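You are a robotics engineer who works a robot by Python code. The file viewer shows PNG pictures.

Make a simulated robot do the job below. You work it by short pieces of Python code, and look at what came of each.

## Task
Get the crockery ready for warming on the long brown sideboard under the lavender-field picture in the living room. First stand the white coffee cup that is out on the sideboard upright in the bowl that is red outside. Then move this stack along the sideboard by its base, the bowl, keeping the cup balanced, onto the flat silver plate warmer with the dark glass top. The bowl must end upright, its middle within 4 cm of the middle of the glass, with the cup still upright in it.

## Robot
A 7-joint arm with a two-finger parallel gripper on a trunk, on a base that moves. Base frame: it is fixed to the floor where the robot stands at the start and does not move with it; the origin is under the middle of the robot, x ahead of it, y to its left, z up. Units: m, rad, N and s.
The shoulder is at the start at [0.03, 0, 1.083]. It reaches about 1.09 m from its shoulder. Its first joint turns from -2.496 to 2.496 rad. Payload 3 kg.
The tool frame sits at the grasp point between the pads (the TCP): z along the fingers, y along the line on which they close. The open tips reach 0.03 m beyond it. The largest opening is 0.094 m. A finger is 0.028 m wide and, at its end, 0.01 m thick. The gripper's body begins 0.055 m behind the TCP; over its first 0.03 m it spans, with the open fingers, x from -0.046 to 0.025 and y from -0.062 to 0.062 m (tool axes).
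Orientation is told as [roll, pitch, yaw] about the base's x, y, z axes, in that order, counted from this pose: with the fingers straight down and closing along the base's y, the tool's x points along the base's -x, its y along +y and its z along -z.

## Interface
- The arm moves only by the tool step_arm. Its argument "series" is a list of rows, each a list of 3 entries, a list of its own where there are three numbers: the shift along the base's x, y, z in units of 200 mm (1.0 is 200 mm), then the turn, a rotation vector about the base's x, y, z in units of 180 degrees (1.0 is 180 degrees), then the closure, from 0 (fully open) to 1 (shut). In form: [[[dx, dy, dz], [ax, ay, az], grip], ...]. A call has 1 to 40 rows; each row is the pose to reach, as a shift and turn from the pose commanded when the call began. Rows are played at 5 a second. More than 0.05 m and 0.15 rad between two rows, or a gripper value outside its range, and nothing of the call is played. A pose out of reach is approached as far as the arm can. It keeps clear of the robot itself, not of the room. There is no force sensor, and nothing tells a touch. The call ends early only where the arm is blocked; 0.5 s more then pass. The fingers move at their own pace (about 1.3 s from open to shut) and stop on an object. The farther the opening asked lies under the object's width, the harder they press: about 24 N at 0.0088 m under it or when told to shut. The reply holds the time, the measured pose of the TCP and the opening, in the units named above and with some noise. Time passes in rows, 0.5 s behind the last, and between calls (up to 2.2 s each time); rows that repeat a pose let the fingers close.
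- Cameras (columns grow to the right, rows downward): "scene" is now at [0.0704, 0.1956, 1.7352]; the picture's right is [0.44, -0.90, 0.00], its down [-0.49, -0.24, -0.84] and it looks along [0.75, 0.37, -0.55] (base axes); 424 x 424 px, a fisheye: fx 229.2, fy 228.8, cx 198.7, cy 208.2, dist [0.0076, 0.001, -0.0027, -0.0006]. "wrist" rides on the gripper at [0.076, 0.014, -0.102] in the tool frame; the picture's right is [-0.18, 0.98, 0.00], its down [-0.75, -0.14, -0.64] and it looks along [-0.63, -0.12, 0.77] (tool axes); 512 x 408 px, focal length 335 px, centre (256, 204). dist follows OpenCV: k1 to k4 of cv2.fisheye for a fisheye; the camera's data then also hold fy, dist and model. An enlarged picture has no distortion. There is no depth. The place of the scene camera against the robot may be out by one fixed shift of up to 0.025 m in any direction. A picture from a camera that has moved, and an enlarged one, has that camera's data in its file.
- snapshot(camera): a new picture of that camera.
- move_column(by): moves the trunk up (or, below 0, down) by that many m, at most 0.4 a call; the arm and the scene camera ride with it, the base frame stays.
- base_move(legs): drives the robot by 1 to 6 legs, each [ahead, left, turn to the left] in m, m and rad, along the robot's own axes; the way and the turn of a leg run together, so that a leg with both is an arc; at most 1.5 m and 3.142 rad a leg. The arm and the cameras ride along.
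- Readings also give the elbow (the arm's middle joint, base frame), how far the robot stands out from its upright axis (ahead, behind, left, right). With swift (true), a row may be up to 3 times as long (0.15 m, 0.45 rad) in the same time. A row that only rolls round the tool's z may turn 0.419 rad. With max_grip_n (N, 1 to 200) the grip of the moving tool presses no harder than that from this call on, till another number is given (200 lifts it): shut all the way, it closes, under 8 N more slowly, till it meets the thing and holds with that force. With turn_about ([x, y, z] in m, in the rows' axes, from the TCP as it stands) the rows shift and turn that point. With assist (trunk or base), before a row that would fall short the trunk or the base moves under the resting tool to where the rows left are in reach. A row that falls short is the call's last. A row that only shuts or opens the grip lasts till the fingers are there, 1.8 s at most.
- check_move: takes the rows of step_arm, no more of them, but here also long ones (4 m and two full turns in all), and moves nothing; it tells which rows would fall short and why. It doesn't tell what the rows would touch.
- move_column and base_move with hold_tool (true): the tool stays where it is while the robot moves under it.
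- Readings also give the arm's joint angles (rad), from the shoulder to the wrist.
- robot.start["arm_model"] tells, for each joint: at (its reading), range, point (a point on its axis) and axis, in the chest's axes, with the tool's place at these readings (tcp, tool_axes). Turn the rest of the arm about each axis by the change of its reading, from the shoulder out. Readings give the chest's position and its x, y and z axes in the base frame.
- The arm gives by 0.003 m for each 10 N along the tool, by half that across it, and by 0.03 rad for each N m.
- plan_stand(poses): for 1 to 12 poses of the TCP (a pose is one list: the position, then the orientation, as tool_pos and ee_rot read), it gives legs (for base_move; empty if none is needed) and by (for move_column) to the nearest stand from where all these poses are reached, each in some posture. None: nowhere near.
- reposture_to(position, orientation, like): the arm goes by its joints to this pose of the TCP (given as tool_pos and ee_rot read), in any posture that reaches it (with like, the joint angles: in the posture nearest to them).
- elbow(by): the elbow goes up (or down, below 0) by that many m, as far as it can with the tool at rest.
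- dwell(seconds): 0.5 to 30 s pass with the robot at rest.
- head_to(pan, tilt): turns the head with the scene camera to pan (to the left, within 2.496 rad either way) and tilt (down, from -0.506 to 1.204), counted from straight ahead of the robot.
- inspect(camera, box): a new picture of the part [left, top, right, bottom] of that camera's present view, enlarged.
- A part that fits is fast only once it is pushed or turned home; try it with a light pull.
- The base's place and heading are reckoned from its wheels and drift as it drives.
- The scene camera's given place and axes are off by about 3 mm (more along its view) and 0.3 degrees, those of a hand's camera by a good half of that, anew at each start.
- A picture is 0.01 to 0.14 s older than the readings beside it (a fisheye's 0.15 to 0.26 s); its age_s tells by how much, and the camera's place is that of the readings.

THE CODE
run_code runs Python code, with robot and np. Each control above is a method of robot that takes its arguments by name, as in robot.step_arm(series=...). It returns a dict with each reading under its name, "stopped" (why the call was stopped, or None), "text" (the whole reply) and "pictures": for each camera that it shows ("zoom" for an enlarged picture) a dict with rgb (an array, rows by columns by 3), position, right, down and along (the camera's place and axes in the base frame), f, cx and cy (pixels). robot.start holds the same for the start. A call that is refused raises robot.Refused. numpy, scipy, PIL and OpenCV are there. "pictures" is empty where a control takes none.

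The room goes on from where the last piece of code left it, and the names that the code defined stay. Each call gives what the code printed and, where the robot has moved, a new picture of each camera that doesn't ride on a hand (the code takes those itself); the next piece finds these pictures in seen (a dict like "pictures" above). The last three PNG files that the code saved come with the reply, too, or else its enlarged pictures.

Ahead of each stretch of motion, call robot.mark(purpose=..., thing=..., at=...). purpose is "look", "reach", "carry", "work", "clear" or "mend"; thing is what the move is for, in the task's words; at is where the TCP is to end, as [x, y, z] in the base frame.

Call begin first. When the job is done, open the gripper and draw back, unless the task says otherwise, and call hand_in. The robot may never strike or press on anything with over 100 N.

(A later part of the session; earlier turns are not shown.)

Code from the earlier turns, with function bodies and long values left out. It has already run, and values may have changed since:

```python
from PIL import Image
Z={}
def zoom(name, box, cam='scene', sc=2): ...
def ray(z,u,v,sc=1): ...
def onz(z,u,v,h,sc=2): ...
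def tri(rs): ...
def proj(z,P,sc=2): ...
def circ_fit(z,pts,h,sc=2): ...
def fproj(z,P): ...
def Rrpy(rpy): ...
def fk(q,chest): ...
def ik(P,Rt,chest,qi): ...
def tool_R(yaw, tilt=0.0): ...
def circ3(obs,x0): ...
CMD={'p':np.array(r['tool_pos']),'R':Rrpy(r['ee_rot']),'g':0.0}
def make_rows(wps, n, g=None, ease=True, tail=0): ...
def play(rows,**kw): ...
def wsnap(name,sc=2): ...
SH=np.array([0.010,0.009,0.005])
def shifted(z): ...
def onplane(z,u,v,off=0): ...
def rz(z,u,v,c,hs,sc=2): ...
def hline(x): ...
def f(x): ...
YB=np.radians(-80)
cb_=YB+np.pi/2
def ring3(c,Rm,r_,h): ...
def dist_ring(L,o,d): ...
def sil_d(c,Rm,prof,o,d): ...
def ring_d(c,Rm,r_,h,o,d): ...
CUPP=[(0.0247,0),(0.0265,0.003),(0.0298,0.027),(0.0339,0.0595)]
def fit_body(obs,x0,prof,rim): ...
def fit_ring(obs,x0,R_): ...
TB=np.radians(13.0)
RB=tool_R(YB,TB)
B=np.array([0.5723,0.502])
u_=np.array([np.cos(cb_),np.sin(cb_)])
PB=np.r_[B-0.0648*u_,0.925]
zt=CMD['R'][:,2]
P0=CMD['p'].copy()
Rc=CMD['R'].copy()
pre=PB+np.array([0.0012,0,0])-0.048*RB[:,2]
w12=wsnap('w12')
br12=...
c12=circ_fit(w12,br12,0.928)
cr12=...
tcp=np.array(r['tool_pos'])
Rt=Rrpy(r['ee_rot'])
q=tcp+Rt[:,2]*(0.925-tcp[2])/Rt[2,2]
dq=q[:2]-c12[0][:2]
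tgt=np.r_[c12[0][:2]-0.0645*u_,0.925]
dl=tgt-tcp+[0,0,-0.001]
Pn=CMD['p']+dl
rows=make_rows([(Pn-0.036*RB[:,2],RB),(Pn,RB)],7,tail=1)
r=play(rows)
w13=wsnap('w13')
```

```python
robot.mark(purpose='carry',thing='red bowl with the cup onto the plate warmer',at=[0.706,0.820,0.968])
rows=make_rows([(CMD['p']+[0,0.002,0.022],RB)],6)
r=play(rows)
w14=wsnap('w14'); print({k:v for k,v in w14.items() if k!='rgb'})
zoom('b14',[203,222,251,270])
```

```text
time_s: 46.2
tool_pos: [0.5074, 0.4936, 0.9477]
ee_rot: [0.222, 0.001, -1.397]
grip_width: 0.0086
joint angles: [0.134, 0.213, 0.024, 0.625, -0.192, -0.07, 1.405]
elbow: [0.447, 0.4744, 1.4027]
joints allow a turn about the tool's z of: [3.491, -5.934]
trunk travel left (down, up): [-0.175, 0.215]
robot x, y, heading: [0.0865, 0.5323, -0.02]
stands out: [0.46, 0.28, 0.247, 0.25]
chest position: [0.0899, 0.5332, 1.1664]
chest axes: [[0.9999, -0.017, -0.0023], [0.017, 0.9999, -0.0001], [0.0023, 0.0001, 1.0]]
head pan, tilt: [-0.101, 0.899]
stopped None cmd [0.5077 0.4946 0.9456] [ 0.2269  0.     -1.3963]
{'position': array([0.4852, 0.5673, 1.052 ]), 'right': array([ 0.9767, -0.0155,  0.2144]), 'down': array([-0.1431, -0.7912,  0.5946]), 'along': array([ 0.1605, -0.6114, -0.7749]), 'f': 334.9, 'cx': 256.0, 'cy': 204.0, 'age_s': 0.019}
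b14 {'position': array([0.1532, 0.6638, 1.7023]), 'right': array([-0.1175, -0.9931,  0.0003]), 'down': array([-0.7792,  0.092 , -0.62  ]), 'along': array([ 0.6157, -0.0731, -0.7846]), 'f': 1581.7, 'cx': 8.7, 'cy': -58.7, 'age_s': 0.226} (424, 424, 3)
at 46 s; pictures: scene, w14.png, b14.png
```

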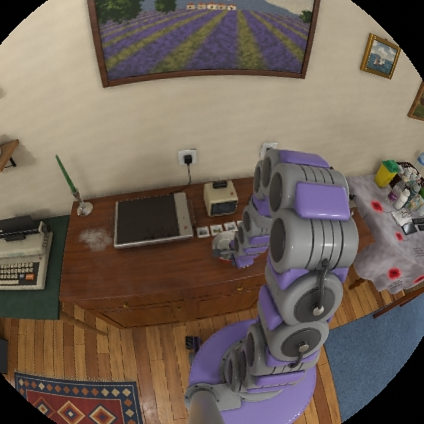

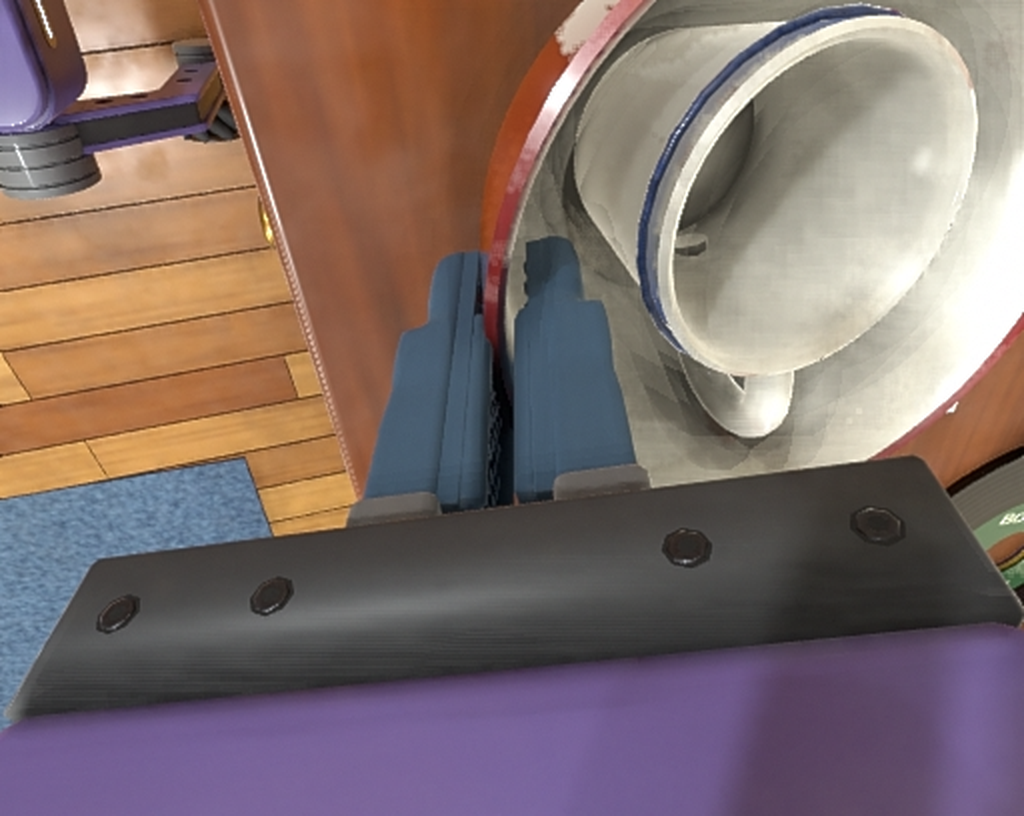

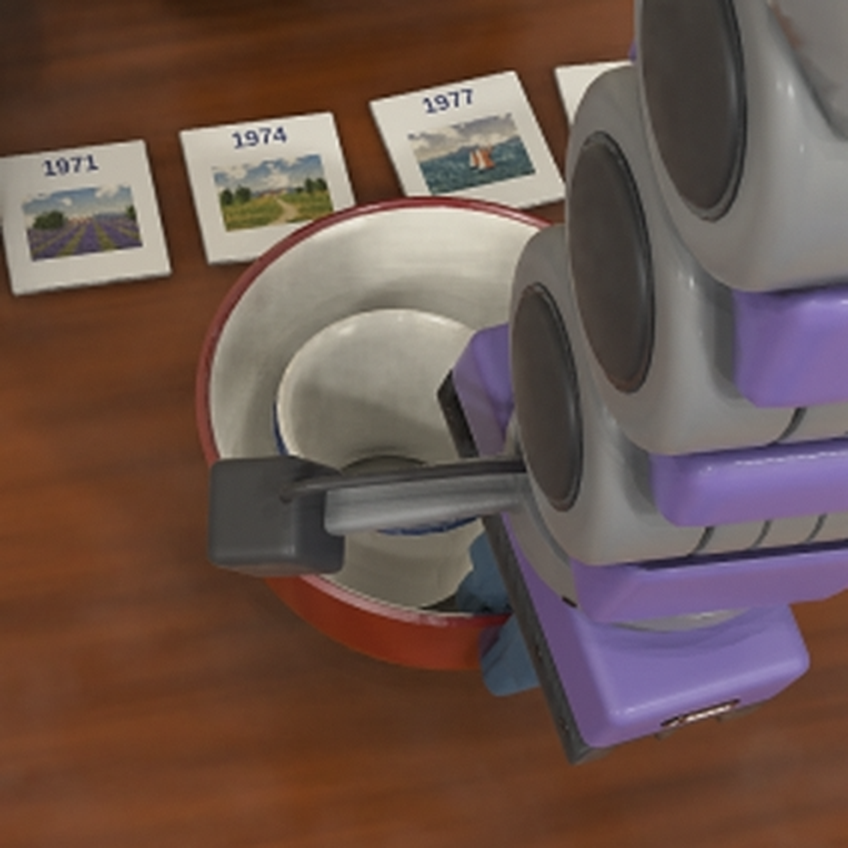

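```python
cr13=[(890,22),(820,42),(750,85),(695,155),(665,240),(668,315),(700,368),(765,386),(840,370),(915,318),(975,235),(1003,140),(990,70),(945,30)]
sp13=[(760,25),(700,25),(650,42),(610,85),(591,150),(600,205),(622,250)]
cr14=[(875,15),(810,35),(745,80),(692,150),(661,235),(664,305),(697,357),(755,375),(825,358),(895,303),(952,220),(977,130),(966,62),(925,22)]
sp14=[(750,21),(690,25),(635,45),(595,90),(574,155),(585,210),(615,255)]
a=fit_body([(w13,cr13,sp13)],[0.57,0.51,0.868,0,0],CUPP,(0.034,0.0605))
b=fit_body([(w14,cr14,sp14)],[0.57,0.51,0.888,0,0],CUPP,(0.034,0.0605))
def shifted2(z,s):
    y=dict(z); y['position']=np.array(z['position'])+s; return y
bs13=[(218,500),(201,420),(215,340),(260,275),(340,228),(420,215),(500,228),(556,255),(360,636),(440,657),(500,657)]
bs14=[(208,462),(196,400),(210,320),(258,256),(340,209),(420,197),(500,209),(548,228),(320,587),(380,616),(440,628),(505,625)]
bw13=[(628,0),(575,65),(530,140),(497,225),(484,310),(920,455),(980,412),(1020,372)]
bw14=[(620,0),(570,65),(527,140),(495,225),(483,310),(875,460),(950,402),(1020,328)]
s13=circ_fit(shifted(Z['b13']),bs13,0.928)[0]; w13c=circ_fit(w13,bw13,0.928)[0]; print(s13,w13c)
S2=SH+np.r_[w13c[:2]-s13[:2],0]
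a2=fit_ring([(shifted2(Z['b13'],S2),bs13),(w13,bw13)],[0.57,0.5,0.928,0,0],0.0677)
b2=fit_ring([(shifted2(Z['b14'],S2),bs14),(w14,bw14)],[0.57,0.5,0.945,0,0],0.0677)
```

```text
base [0.5643 0.514  0.8682] axis [0.0291 0.0154 0.9995] tilt deg 1.89 top [0.5661 0.5149 0.9286] res 0.0008
base [0.5612 0.5151 0.8851] axis [0.1057 0.0306 0.9939] tilt deg 6.32 top [0.5676 0.5169 0.9452] res 0.0004
[0.5707 0.5057 0.068 ] [0.5688 0.5027 0.0682]
centre [0.5683 0.503  0.9287] axis [-0.0195 -0.0269  0.9994] tilt 1.9 res 0.001
centre [0.5675 0.5047 0.9462] axis [ 0.054  -0.0016  0.9985] tilt 3.1 res 0.0016
at 46 s; pictures: none, as the robot has not moved
```

```python
RB2=tool_R(YB,np.radians(17.3))
GC=np.array([0.7695,0.8295]); PG=np.r_[GC-0.063*u_,0.968]; print(PG)
robot.mark(purpose='carry',thing='red bowl with the cup onto the plate warmer',at=list(map(float,PG)))
rows=make_rows([([0.515,0.525,0.992],RB2),([0.575,0.66,1.005],RB2),([0.675,0.79,1.002],RB2),(PG+[0.001,0,0.018],RB2)],26)
print(np.linalg.norm(np.diff([x[0] for x in rows],axis=0),axis=1).max()*0.2)
down=[[list(np.array(rows[-1][0])+[0,0,-0.02/0.2]),rows[-1][1],1.0],[list(np.array(rows[-1][0])+[-0.03/0.2,0,0.08/0.2]),rows[-1][1],1.0]]
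c=robot.check_move(series=rows+down); print(c['text'])
if 'every row' in c['text']:
    r=play(rows)
    w15=wsnap('w15'); print({k:v for k,v in w15.items() if k!='rgb'})
    zoom('g15',[108,172,202,266])
```

```text
[0.7075 0.8186 0.968 ]
0.025307672899418696
every row is in reach
time_s: 52.6
tool_pos: [0.7075, 0.8171, 0.9882]
ee_rot: [0.302, 0.001, -1.4]
grip_width: 0.0086
joint angles: [-0.353, 0.328, -0.138, 0.332, 0.061, 0.176, 1.939]
elbow: [0.4918, 0.7407, 1.3815]
joints allow a turn about the tool's z of: [1.047, -5.061]
trunk travel left (down, up): [-0.175, 0.215]
robot x, y, heading: [0.0865, 0.5323, -0.02]
stands out: [0.65, 0.278, 0.391, 0.249]
chest position: [0.0901, 0.5375, 1.1674]
chest axes: [[0.9999, -0.017, -0.0032], [0.017, 0.9999, -0.0027], [0.0032, 0.0027, 1.0]]
head pan, tilt: [-0.101, 0.899]
stopped None cmd [0.7085 0.8186 0.986 ] [ 0.3019  0.     -1.3963]
{'position': array([0.6776, 0.8883, 1.0907]), 'right': array([ 0.9561, -0.0184,  0.2926]), 'down': array([-0.19  , -0.7988,  0.5708]), 'along': array([ 0.2232, -0.6013, -0.7672]), 'f': 334.9, 'cx': 256.0, 'cy': 204.0, 'age_s': 0.037}
g15 {'position': array([0.1547, 0.6682, 1.7028]), 'right': array([-0.1175, -0.9931,  0.003 ]), 'down': array([-0.7797,  0.0904, -0.6196]), 'along': array([ 0.615 , -0.0752, -0.7849]), 'f': 960.8, 'cx': 409.7, 'cy': 161.6, 'age_s': 0.211} (424, 424, 3)
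at 53 s; pictures: scene, w15.png, g15.png
```

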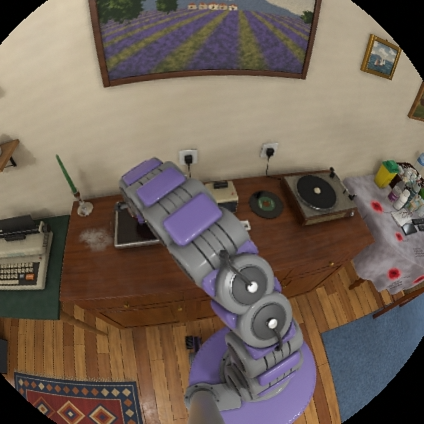

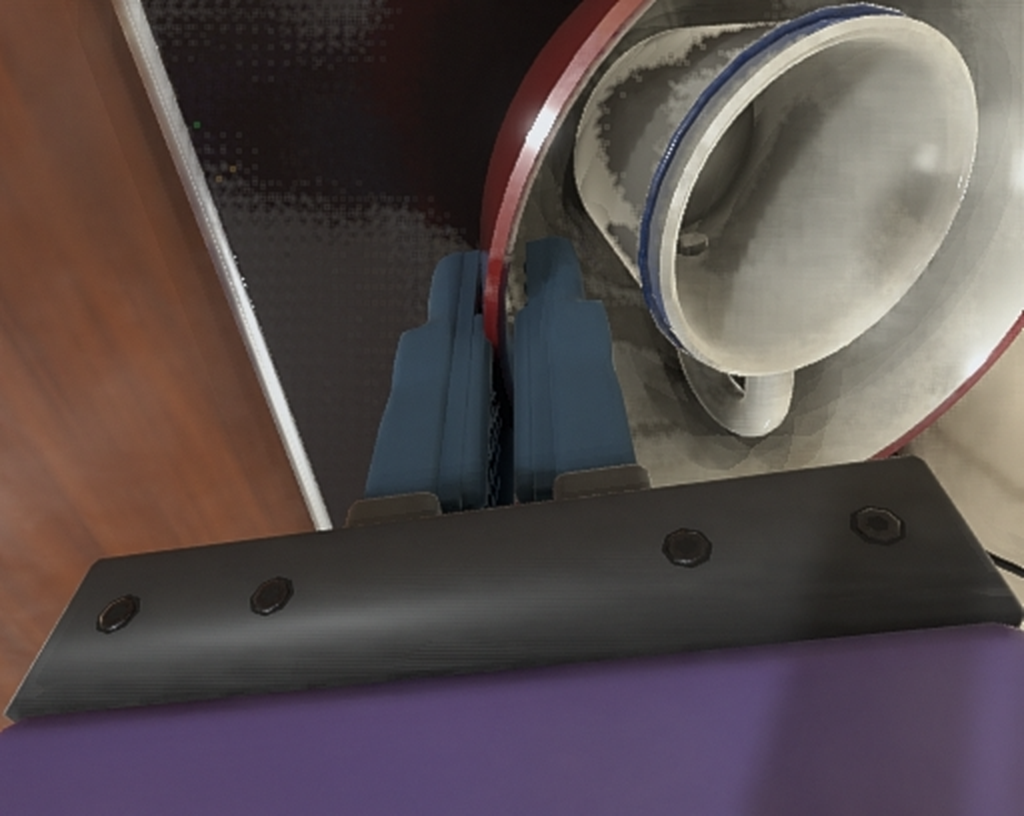

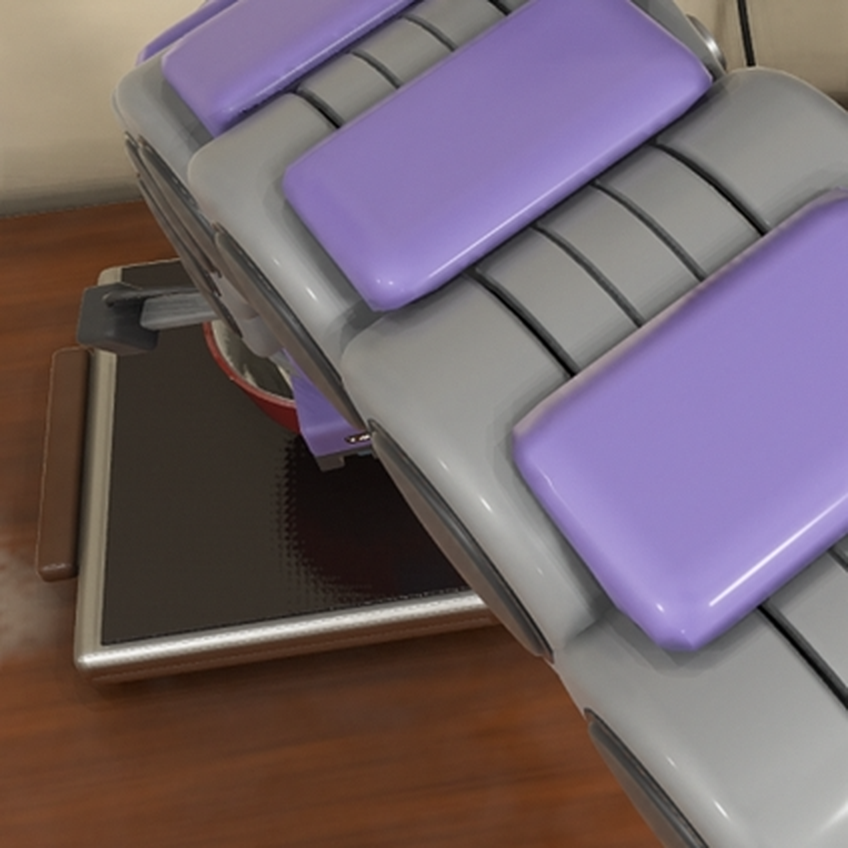

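```python
for uv in [(151,0),(241,270),(332,528)]: print('glass front edge',onz(w15,*uv,0.901))
b=fit_body([(w15,cr14,sp14)],[0.76,0.84,0.93,0,0],CUPP,(0.034,0.0605))
print('bowl',circ_fit(w15,bw14,0.990))
tcp=np.array(r['tool_pos'])
Pn=CMD['p']+[0.0005,0.001,0.9660-tcp[2]]
rows=make_rows([(Pn,RB2)],8)
r=play(rows)
w16=wsnap('w16'); print({k:v for k,v in w16.items() if k!='rgb'})
zoom('g16',[115,195,165,245])
```

```text
glass front edge [0.6512 0.8728 0.901 ]
glass front edge [0.654  0.8073 0.901 ]
glass front edge [0.6602 0.7    0.901 ]
base [0.7669 0.8382 0.9298] axis [0.0249 0.0177 0.9995] tilt deg 1.75 top [0.7684 0.8393 0.9903] res 0.0004
bowl (array([0.7713, 0.8272, 0.0692]), np.float64(0.0005406832655791005))
time_s: 54.3
tool_pos: [0.7083, 0.818, 0.9687]
ee_rot: [0.309, 0.002, -1.399]
grip_width: 0.0086
joint angles: [-0.344, 0.34, -0.15, 0.332, 0.059, 0.162, 1.957]
elbow: [0.4941, 0.7431, 1.3647]
joints allow a turn about the tool's z of: [1.047, -5.061]
trunk travel left (down, up): [-0.175, 0.215]
robot x, y, heading: [0.0866, 0.5323, -0.02]
stands out: [0.649, 0.278, 0.393, 0.249]
chest position: [0.089, 0.5367, 1.1684]
chest axes: [[0.9999, -0.017, -0.0024], [0.017, 0.9999, -0.0025], [0.0024, 0.0024, 1.0]]
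head pan, tilt: [-0.101, 0.899]
stopped None cmd [0.709  0.8196 0.9638] [ 0.3019  0.     -1.3963]
{'position': array([0.6767, 0.8908, 1.0715]), 'right': array([ 0.9536, -0.0214,  0.3004]), 'down': array([-0.1965, -0.8001,  0.5667]), 'along': array([ 0.2282, -0.5994, -0.7671]), 'f': 334.9, 'cx': 256.0, 'cy': 204.0, 'age_s': 0.033}
g16 {'position': array([0.1534, 0.6678, 1.703 ]), 'right': array([-0.1175, -0.9931,  0.0027]), 'down': array([-0.7792,  0.0905, -0.6202]), 'along': array([ 0.6157, -0.075 , -0.7844]), 'f': 1581.7, 'cx': 634.0, 'cy': 125.2, 'age_s': 0.24} (424, 424, 3)
at 54 s; pictures: scene, w16.png, g16.png
```

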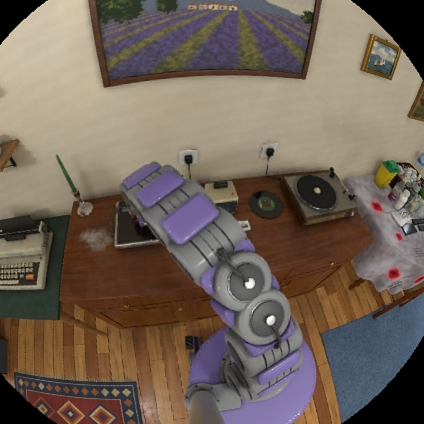

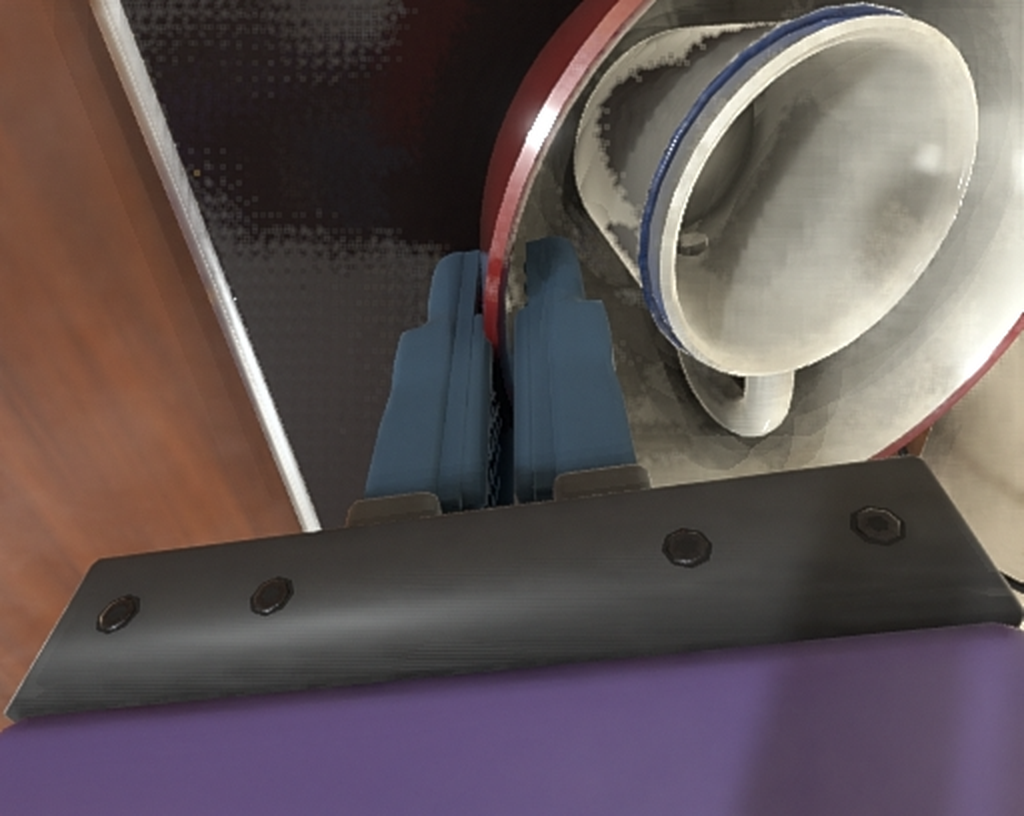

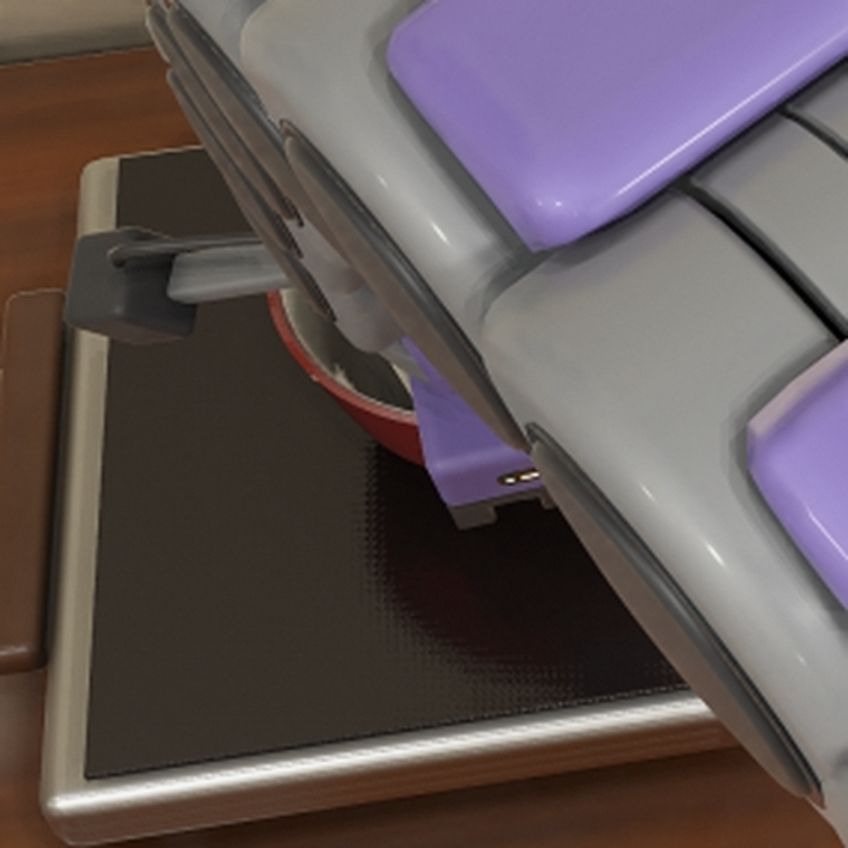

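```python
robot.mark(purpose='clear',thing='red bowl',at=[0.52,0.62,1.10])
up=[0,0,0.002/0.2]
rows=[[[0,0,0.001/0.2],[0,0,0],0.92],[up,[0,0,0],0.86],[up,[0,0,0],0.81],[up,[0,0,0],0.81]]
r=play(rows)
w17=wsnap('w17')
```

```text
time_s: 55.4
tool_pos: [0.7076, 0.8187, 0.9671]
ee_rot: [0.298, 0.002, -1.399]
grip_width: 0.018
joint angles: [-0.344, 0.344, -0.147, 0.328, 0.061, 0.169, 1.951]
elbow: [0.4977, 0.7413, 1.3626]
joints allow a turn about the tool's z of: [1.047, -5.061]
trunk travel left (down, up): [-0.175, 0.215]
robot x, y, heading: [0.0865, 0.5323, -0.02]
stands out: [0.65, 0.278, 0.393, 0.249]
chest position: [0.0892, 0.5367, 1.1683]
chest axes: [[0.9999, -0.017, -0.0026], [0.017, 0.9999, -0.0024], [0.0027, 0.0024, 1.0]]
head pan, tilt: [-0.101, 0.899]
stopped None cmd [0.709  0.8196 0.9658] [ 0.3019  0.     -1.3963]
at 55 s; pictures: scene, w17.png
```

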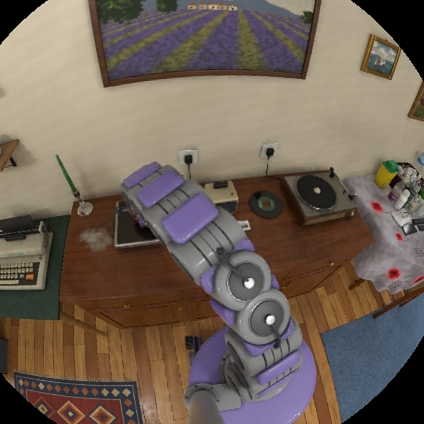

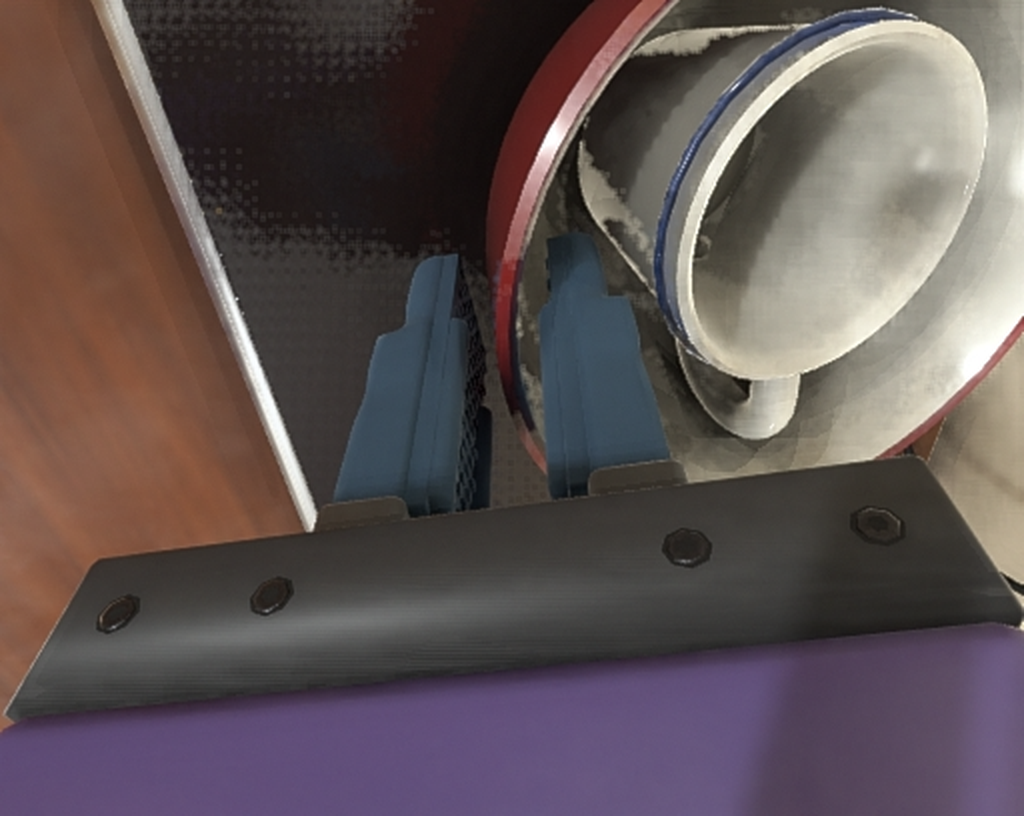

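```python
P0=CMD['p'].copy(); dz=-tool_R(YB,np.radians(12))[:,2]
robot.mark(purpose='clear',thing='red bowl',at=[0.52,0.60,1.10])
rows=make_rows([(P0+0.025*dz,RB2),(P0+0.052*dz,RB2),([0.66,0.785,1.07],tool_R(YB,np.radians(13))),([0.52,0.60,1.10],tool_R(np.radians(-60),0))],20,g=lambda u:0.81*(1-np.clip((u-0.25)/0.6,0,1)))
print(np.array([np.r_[np.array(x[0])*0.2+P0,x[2]] for x in rows]))
r=play(rows)
zoom('g18',[108,172,202,266])
zoom('b18',[125,190,169,234])
p18=robot.snapshot(camera='scene')['pictures']['scene']
Image.fromarray(p18['rgb']).resize((1272,1272),Image.LANCZOS).save('s18.png')
```

```text
[[0.7075 0.8193 0.9726 0.81  ]
 [0.7053 0.8189 0.9831 0.81  ]
 [0.7025 0.8184 0.9973 0.81  ]
 [0.6989 0.8178 1.0147 0.81  ]
 [0.6919 0.8143 1.0319 0.81  ]
 [0.6807 0.805  1.0504 0.81  ]
 [0.6669 0.7918 1.0655 0.753 ]
 [0.6533 0.7782 1.0729 0.6627]
 [0.6393 0.7635 1.0784 0.5686]
 [0.6249 0.7473 1.0834 0.4725]
 [0.6105 0.7301 1.0878 0.3764]
 [0.5961 0.712  1.0914 0.2823]
 [0.5823 0.6936 1.0943 0.192 ]
 [0.5692 0.6754 1.0965 0.1074]
 [0.5571 0.6578 1.098  0.0302]
 [0.5463 0.6416 1.099  0.    ]
 [0.537  0.6273 1.0996 0.    ]
 [0.5294 0.6153 1.0999 0.    ]
 [0.5237 0.6061 1.1    0.    ]
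 [0.52   0.6    1.1    0.    ]]
time_s: 59.9
tool_pos: [0.519, 0.5994, 1.1032]
ee_rot: [0.002, -0.001, -1.053]
grip_width: 0.0939
joint angles: [-0.215, 0.115, 0.082, 0.525, -0.239, 0.232, 1.377]
elbow: [0.3921, 0.5579, 1.527]
joints allow a turn about the tool's z of: [2.443, -4.887]
trunk travel left (down, up): [-0.175, 0.215]
robot x, y, heading: [0.0865, 0.5323, -0.02]
stands out: [0.492, 0.28, 0.247, 0.25]
chest position: [0.0881, 0.535, 1.1676]
chest axes: [[0.9999, -0.017, -0.0019], [0.017, 0.9999, -0.0009], [0.0019, 0.0009, 1.0]]
head pan, tilt: [-0.101, 0.899]
stopped None cmd [0.52 0.6  1.1 ] [-0.      0.     -1.0472]
g18 {'position': array([0.1524, 0.6652, 1.7033]), 'right': array([-0.1175, -0.9931,  0.0011]), 'down': array([-0.7789,  0.0915, -0.6204]), 'along': array([ 0.6161, -0.0737, -0.7842]), 'f': 960.8, 'cx': 409.7, 'cy': 161.6, 'age_s': 0.21} (424, 424, 3)
b18 {'position': array([0.1524, 0.6652, 1.7033]), 'right': array([-0.1175, -0.9931,  0.0011]), 'down': array([-0.7789,  0.0915, -0.6204]), 'along': array([ 0.6161, -0.0737, -0.7842]), 'f': 1581.7, 'cx': 579.1, 'cy': 184.1, 'age_s': 0.21} (424, 424, 3)
at 60 s; pictures: scene, g18.png, b18.png, s18.png
```

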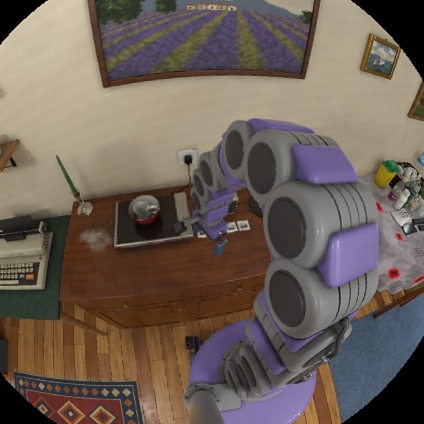

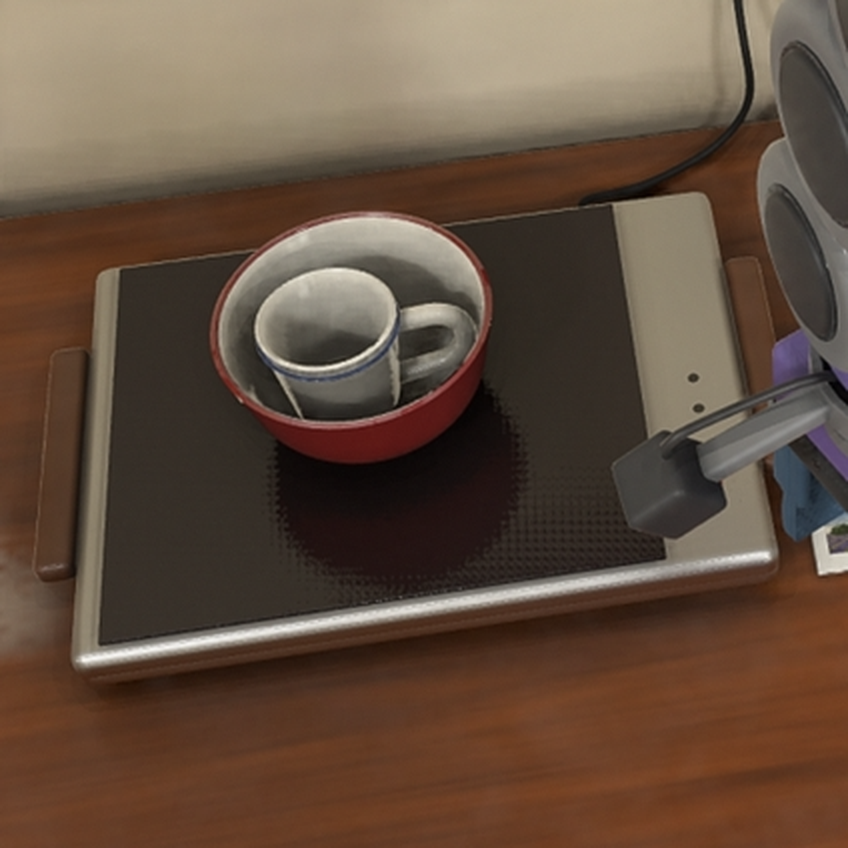

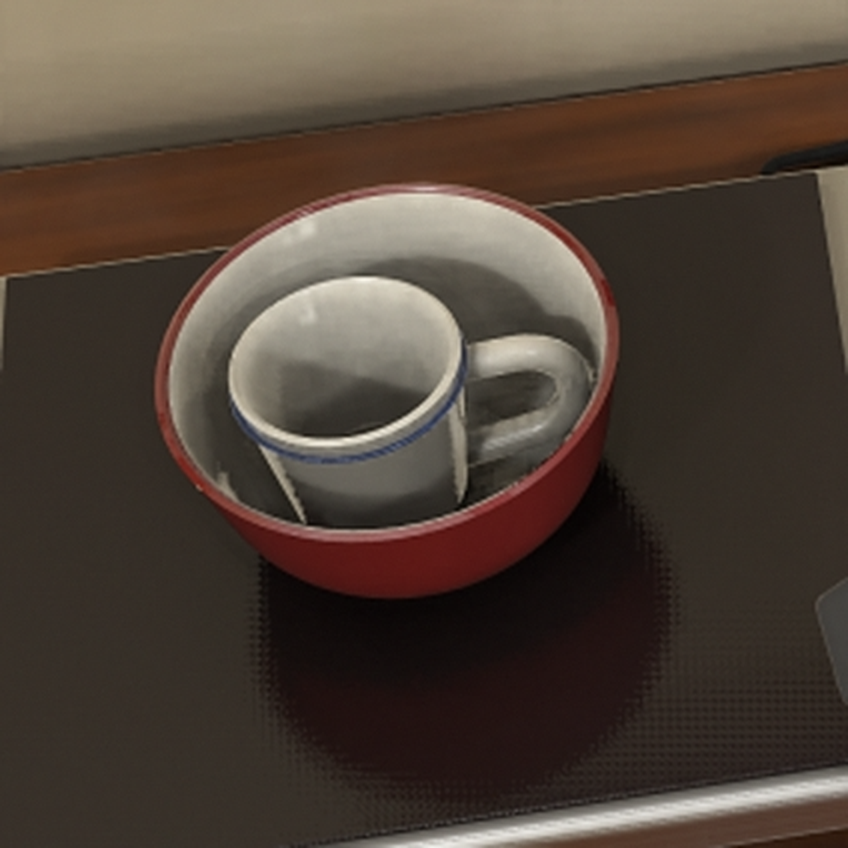

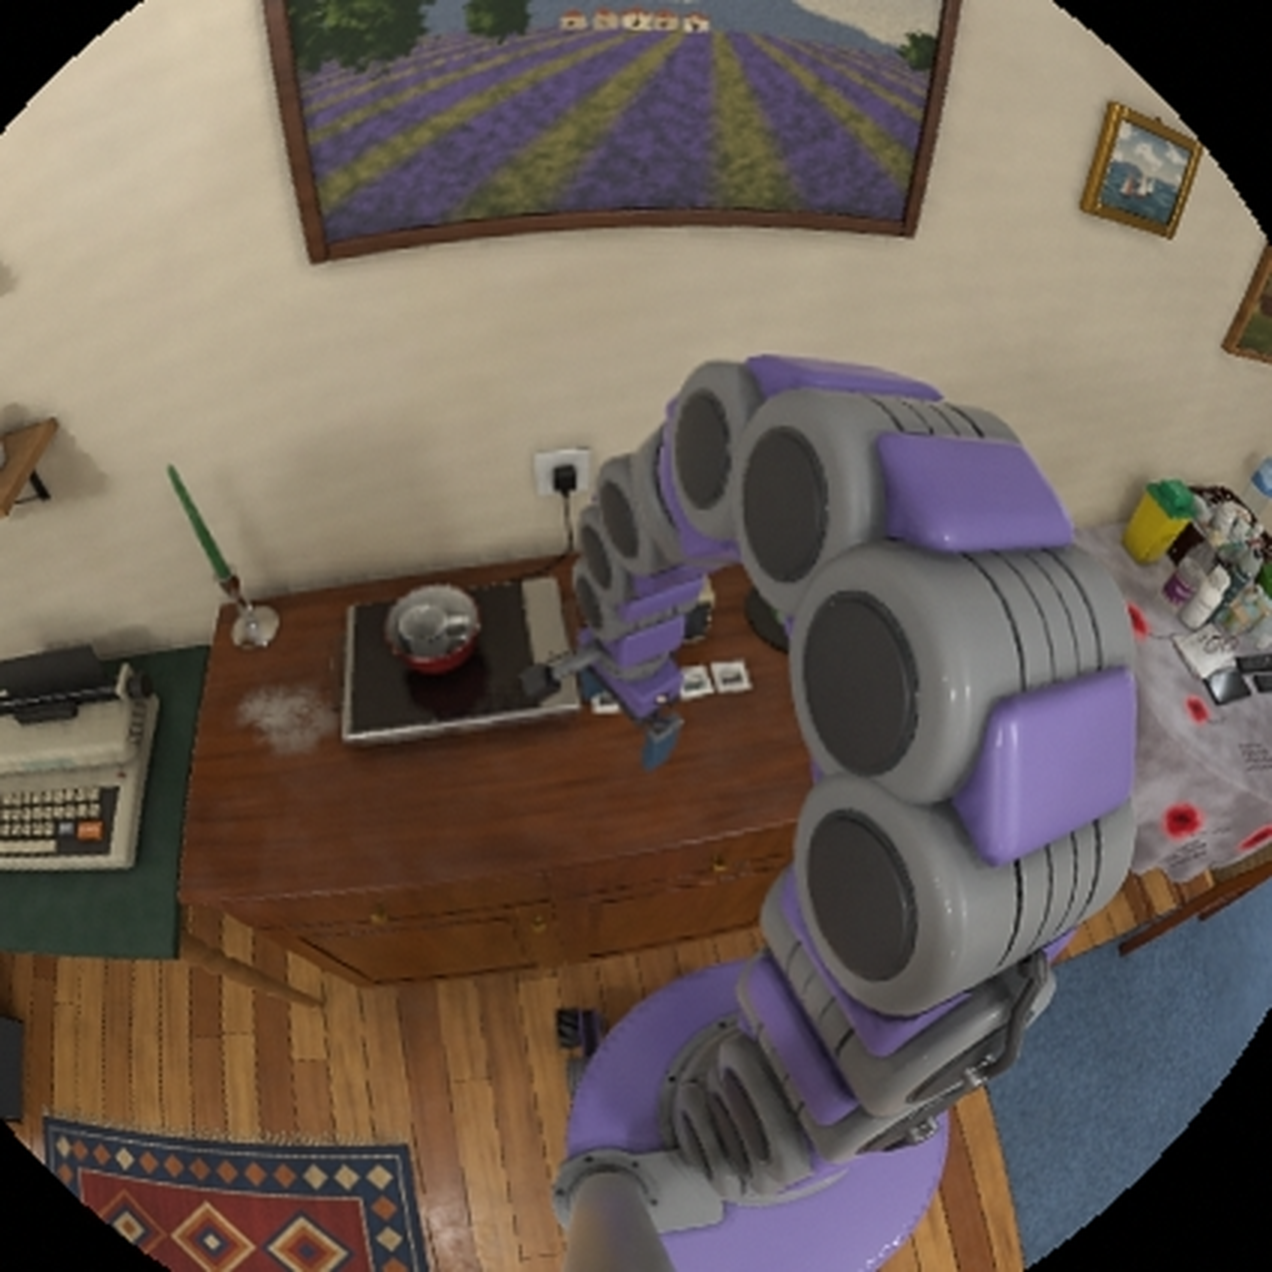

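```python
zg=shifted(Z['g18']); zb=shifted(Z['b18'])
Gc=np.array([onz(zg,u,v,0.901) for u,v in [(119,268),(612,205),(666,559),(99,644)]]); print(Gc,Gc.mean(0))
rb=[(415,184),(320,200),(230,248),(175,315),(155,390),(172,455),(230,512),(340,541),(450,527),(545,470),(605,390),(619,325),(595,258),(520,203)]
cb18=circ_fit(zb,rb,0.970); print(cb18,'off middle',np.linalg.norm(cb18[0][:2]-Gc.mean(0)[:2]))
fit_ring([(zb,rb)],[0.77,0.83,0.97,0,0],0.0677)
rc=[(365,276),(300,288),(250,325),(229,375),(242,420),(290,447),(340,449),(405,425),(450,385),(463,345),(445,305),(410,282)]
fit_body([(zb,rc,[(262,450),(283,490),(303,522),(467,420),(468,470)])],[0.77,0.84,0.91,0,0],CUPP,(0.034,0.0605))
```

```text
[[0.8801 0.9752 0.901 ]
 [0.895  0.7046 0.901 ]
 [0.6599 0.6902 0.901 ]
 [0.6445 0.9598 0.901 ]] [0.7699 0.8325 0.901 ]
(array([0.7748, 0.8328, 0.0683]), np.float64(0.0007549910566220924)) off middle 0.004908520123247687
centre [0.7685 0.8313 0.9775] axis [0.0012 0.005  1.    ] tilt 0.29 res 0.0007
base [0.7628 0.8428 0.9195] axis [0.0479 0.0063 0.9988] tilt deg 2.77 top [0.7657 0.8432 0.9799] res 0.0008
at 60 s; pictures: none, as the robot has not moved
```

Request:
hand_in()

```text
Handed in.
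```

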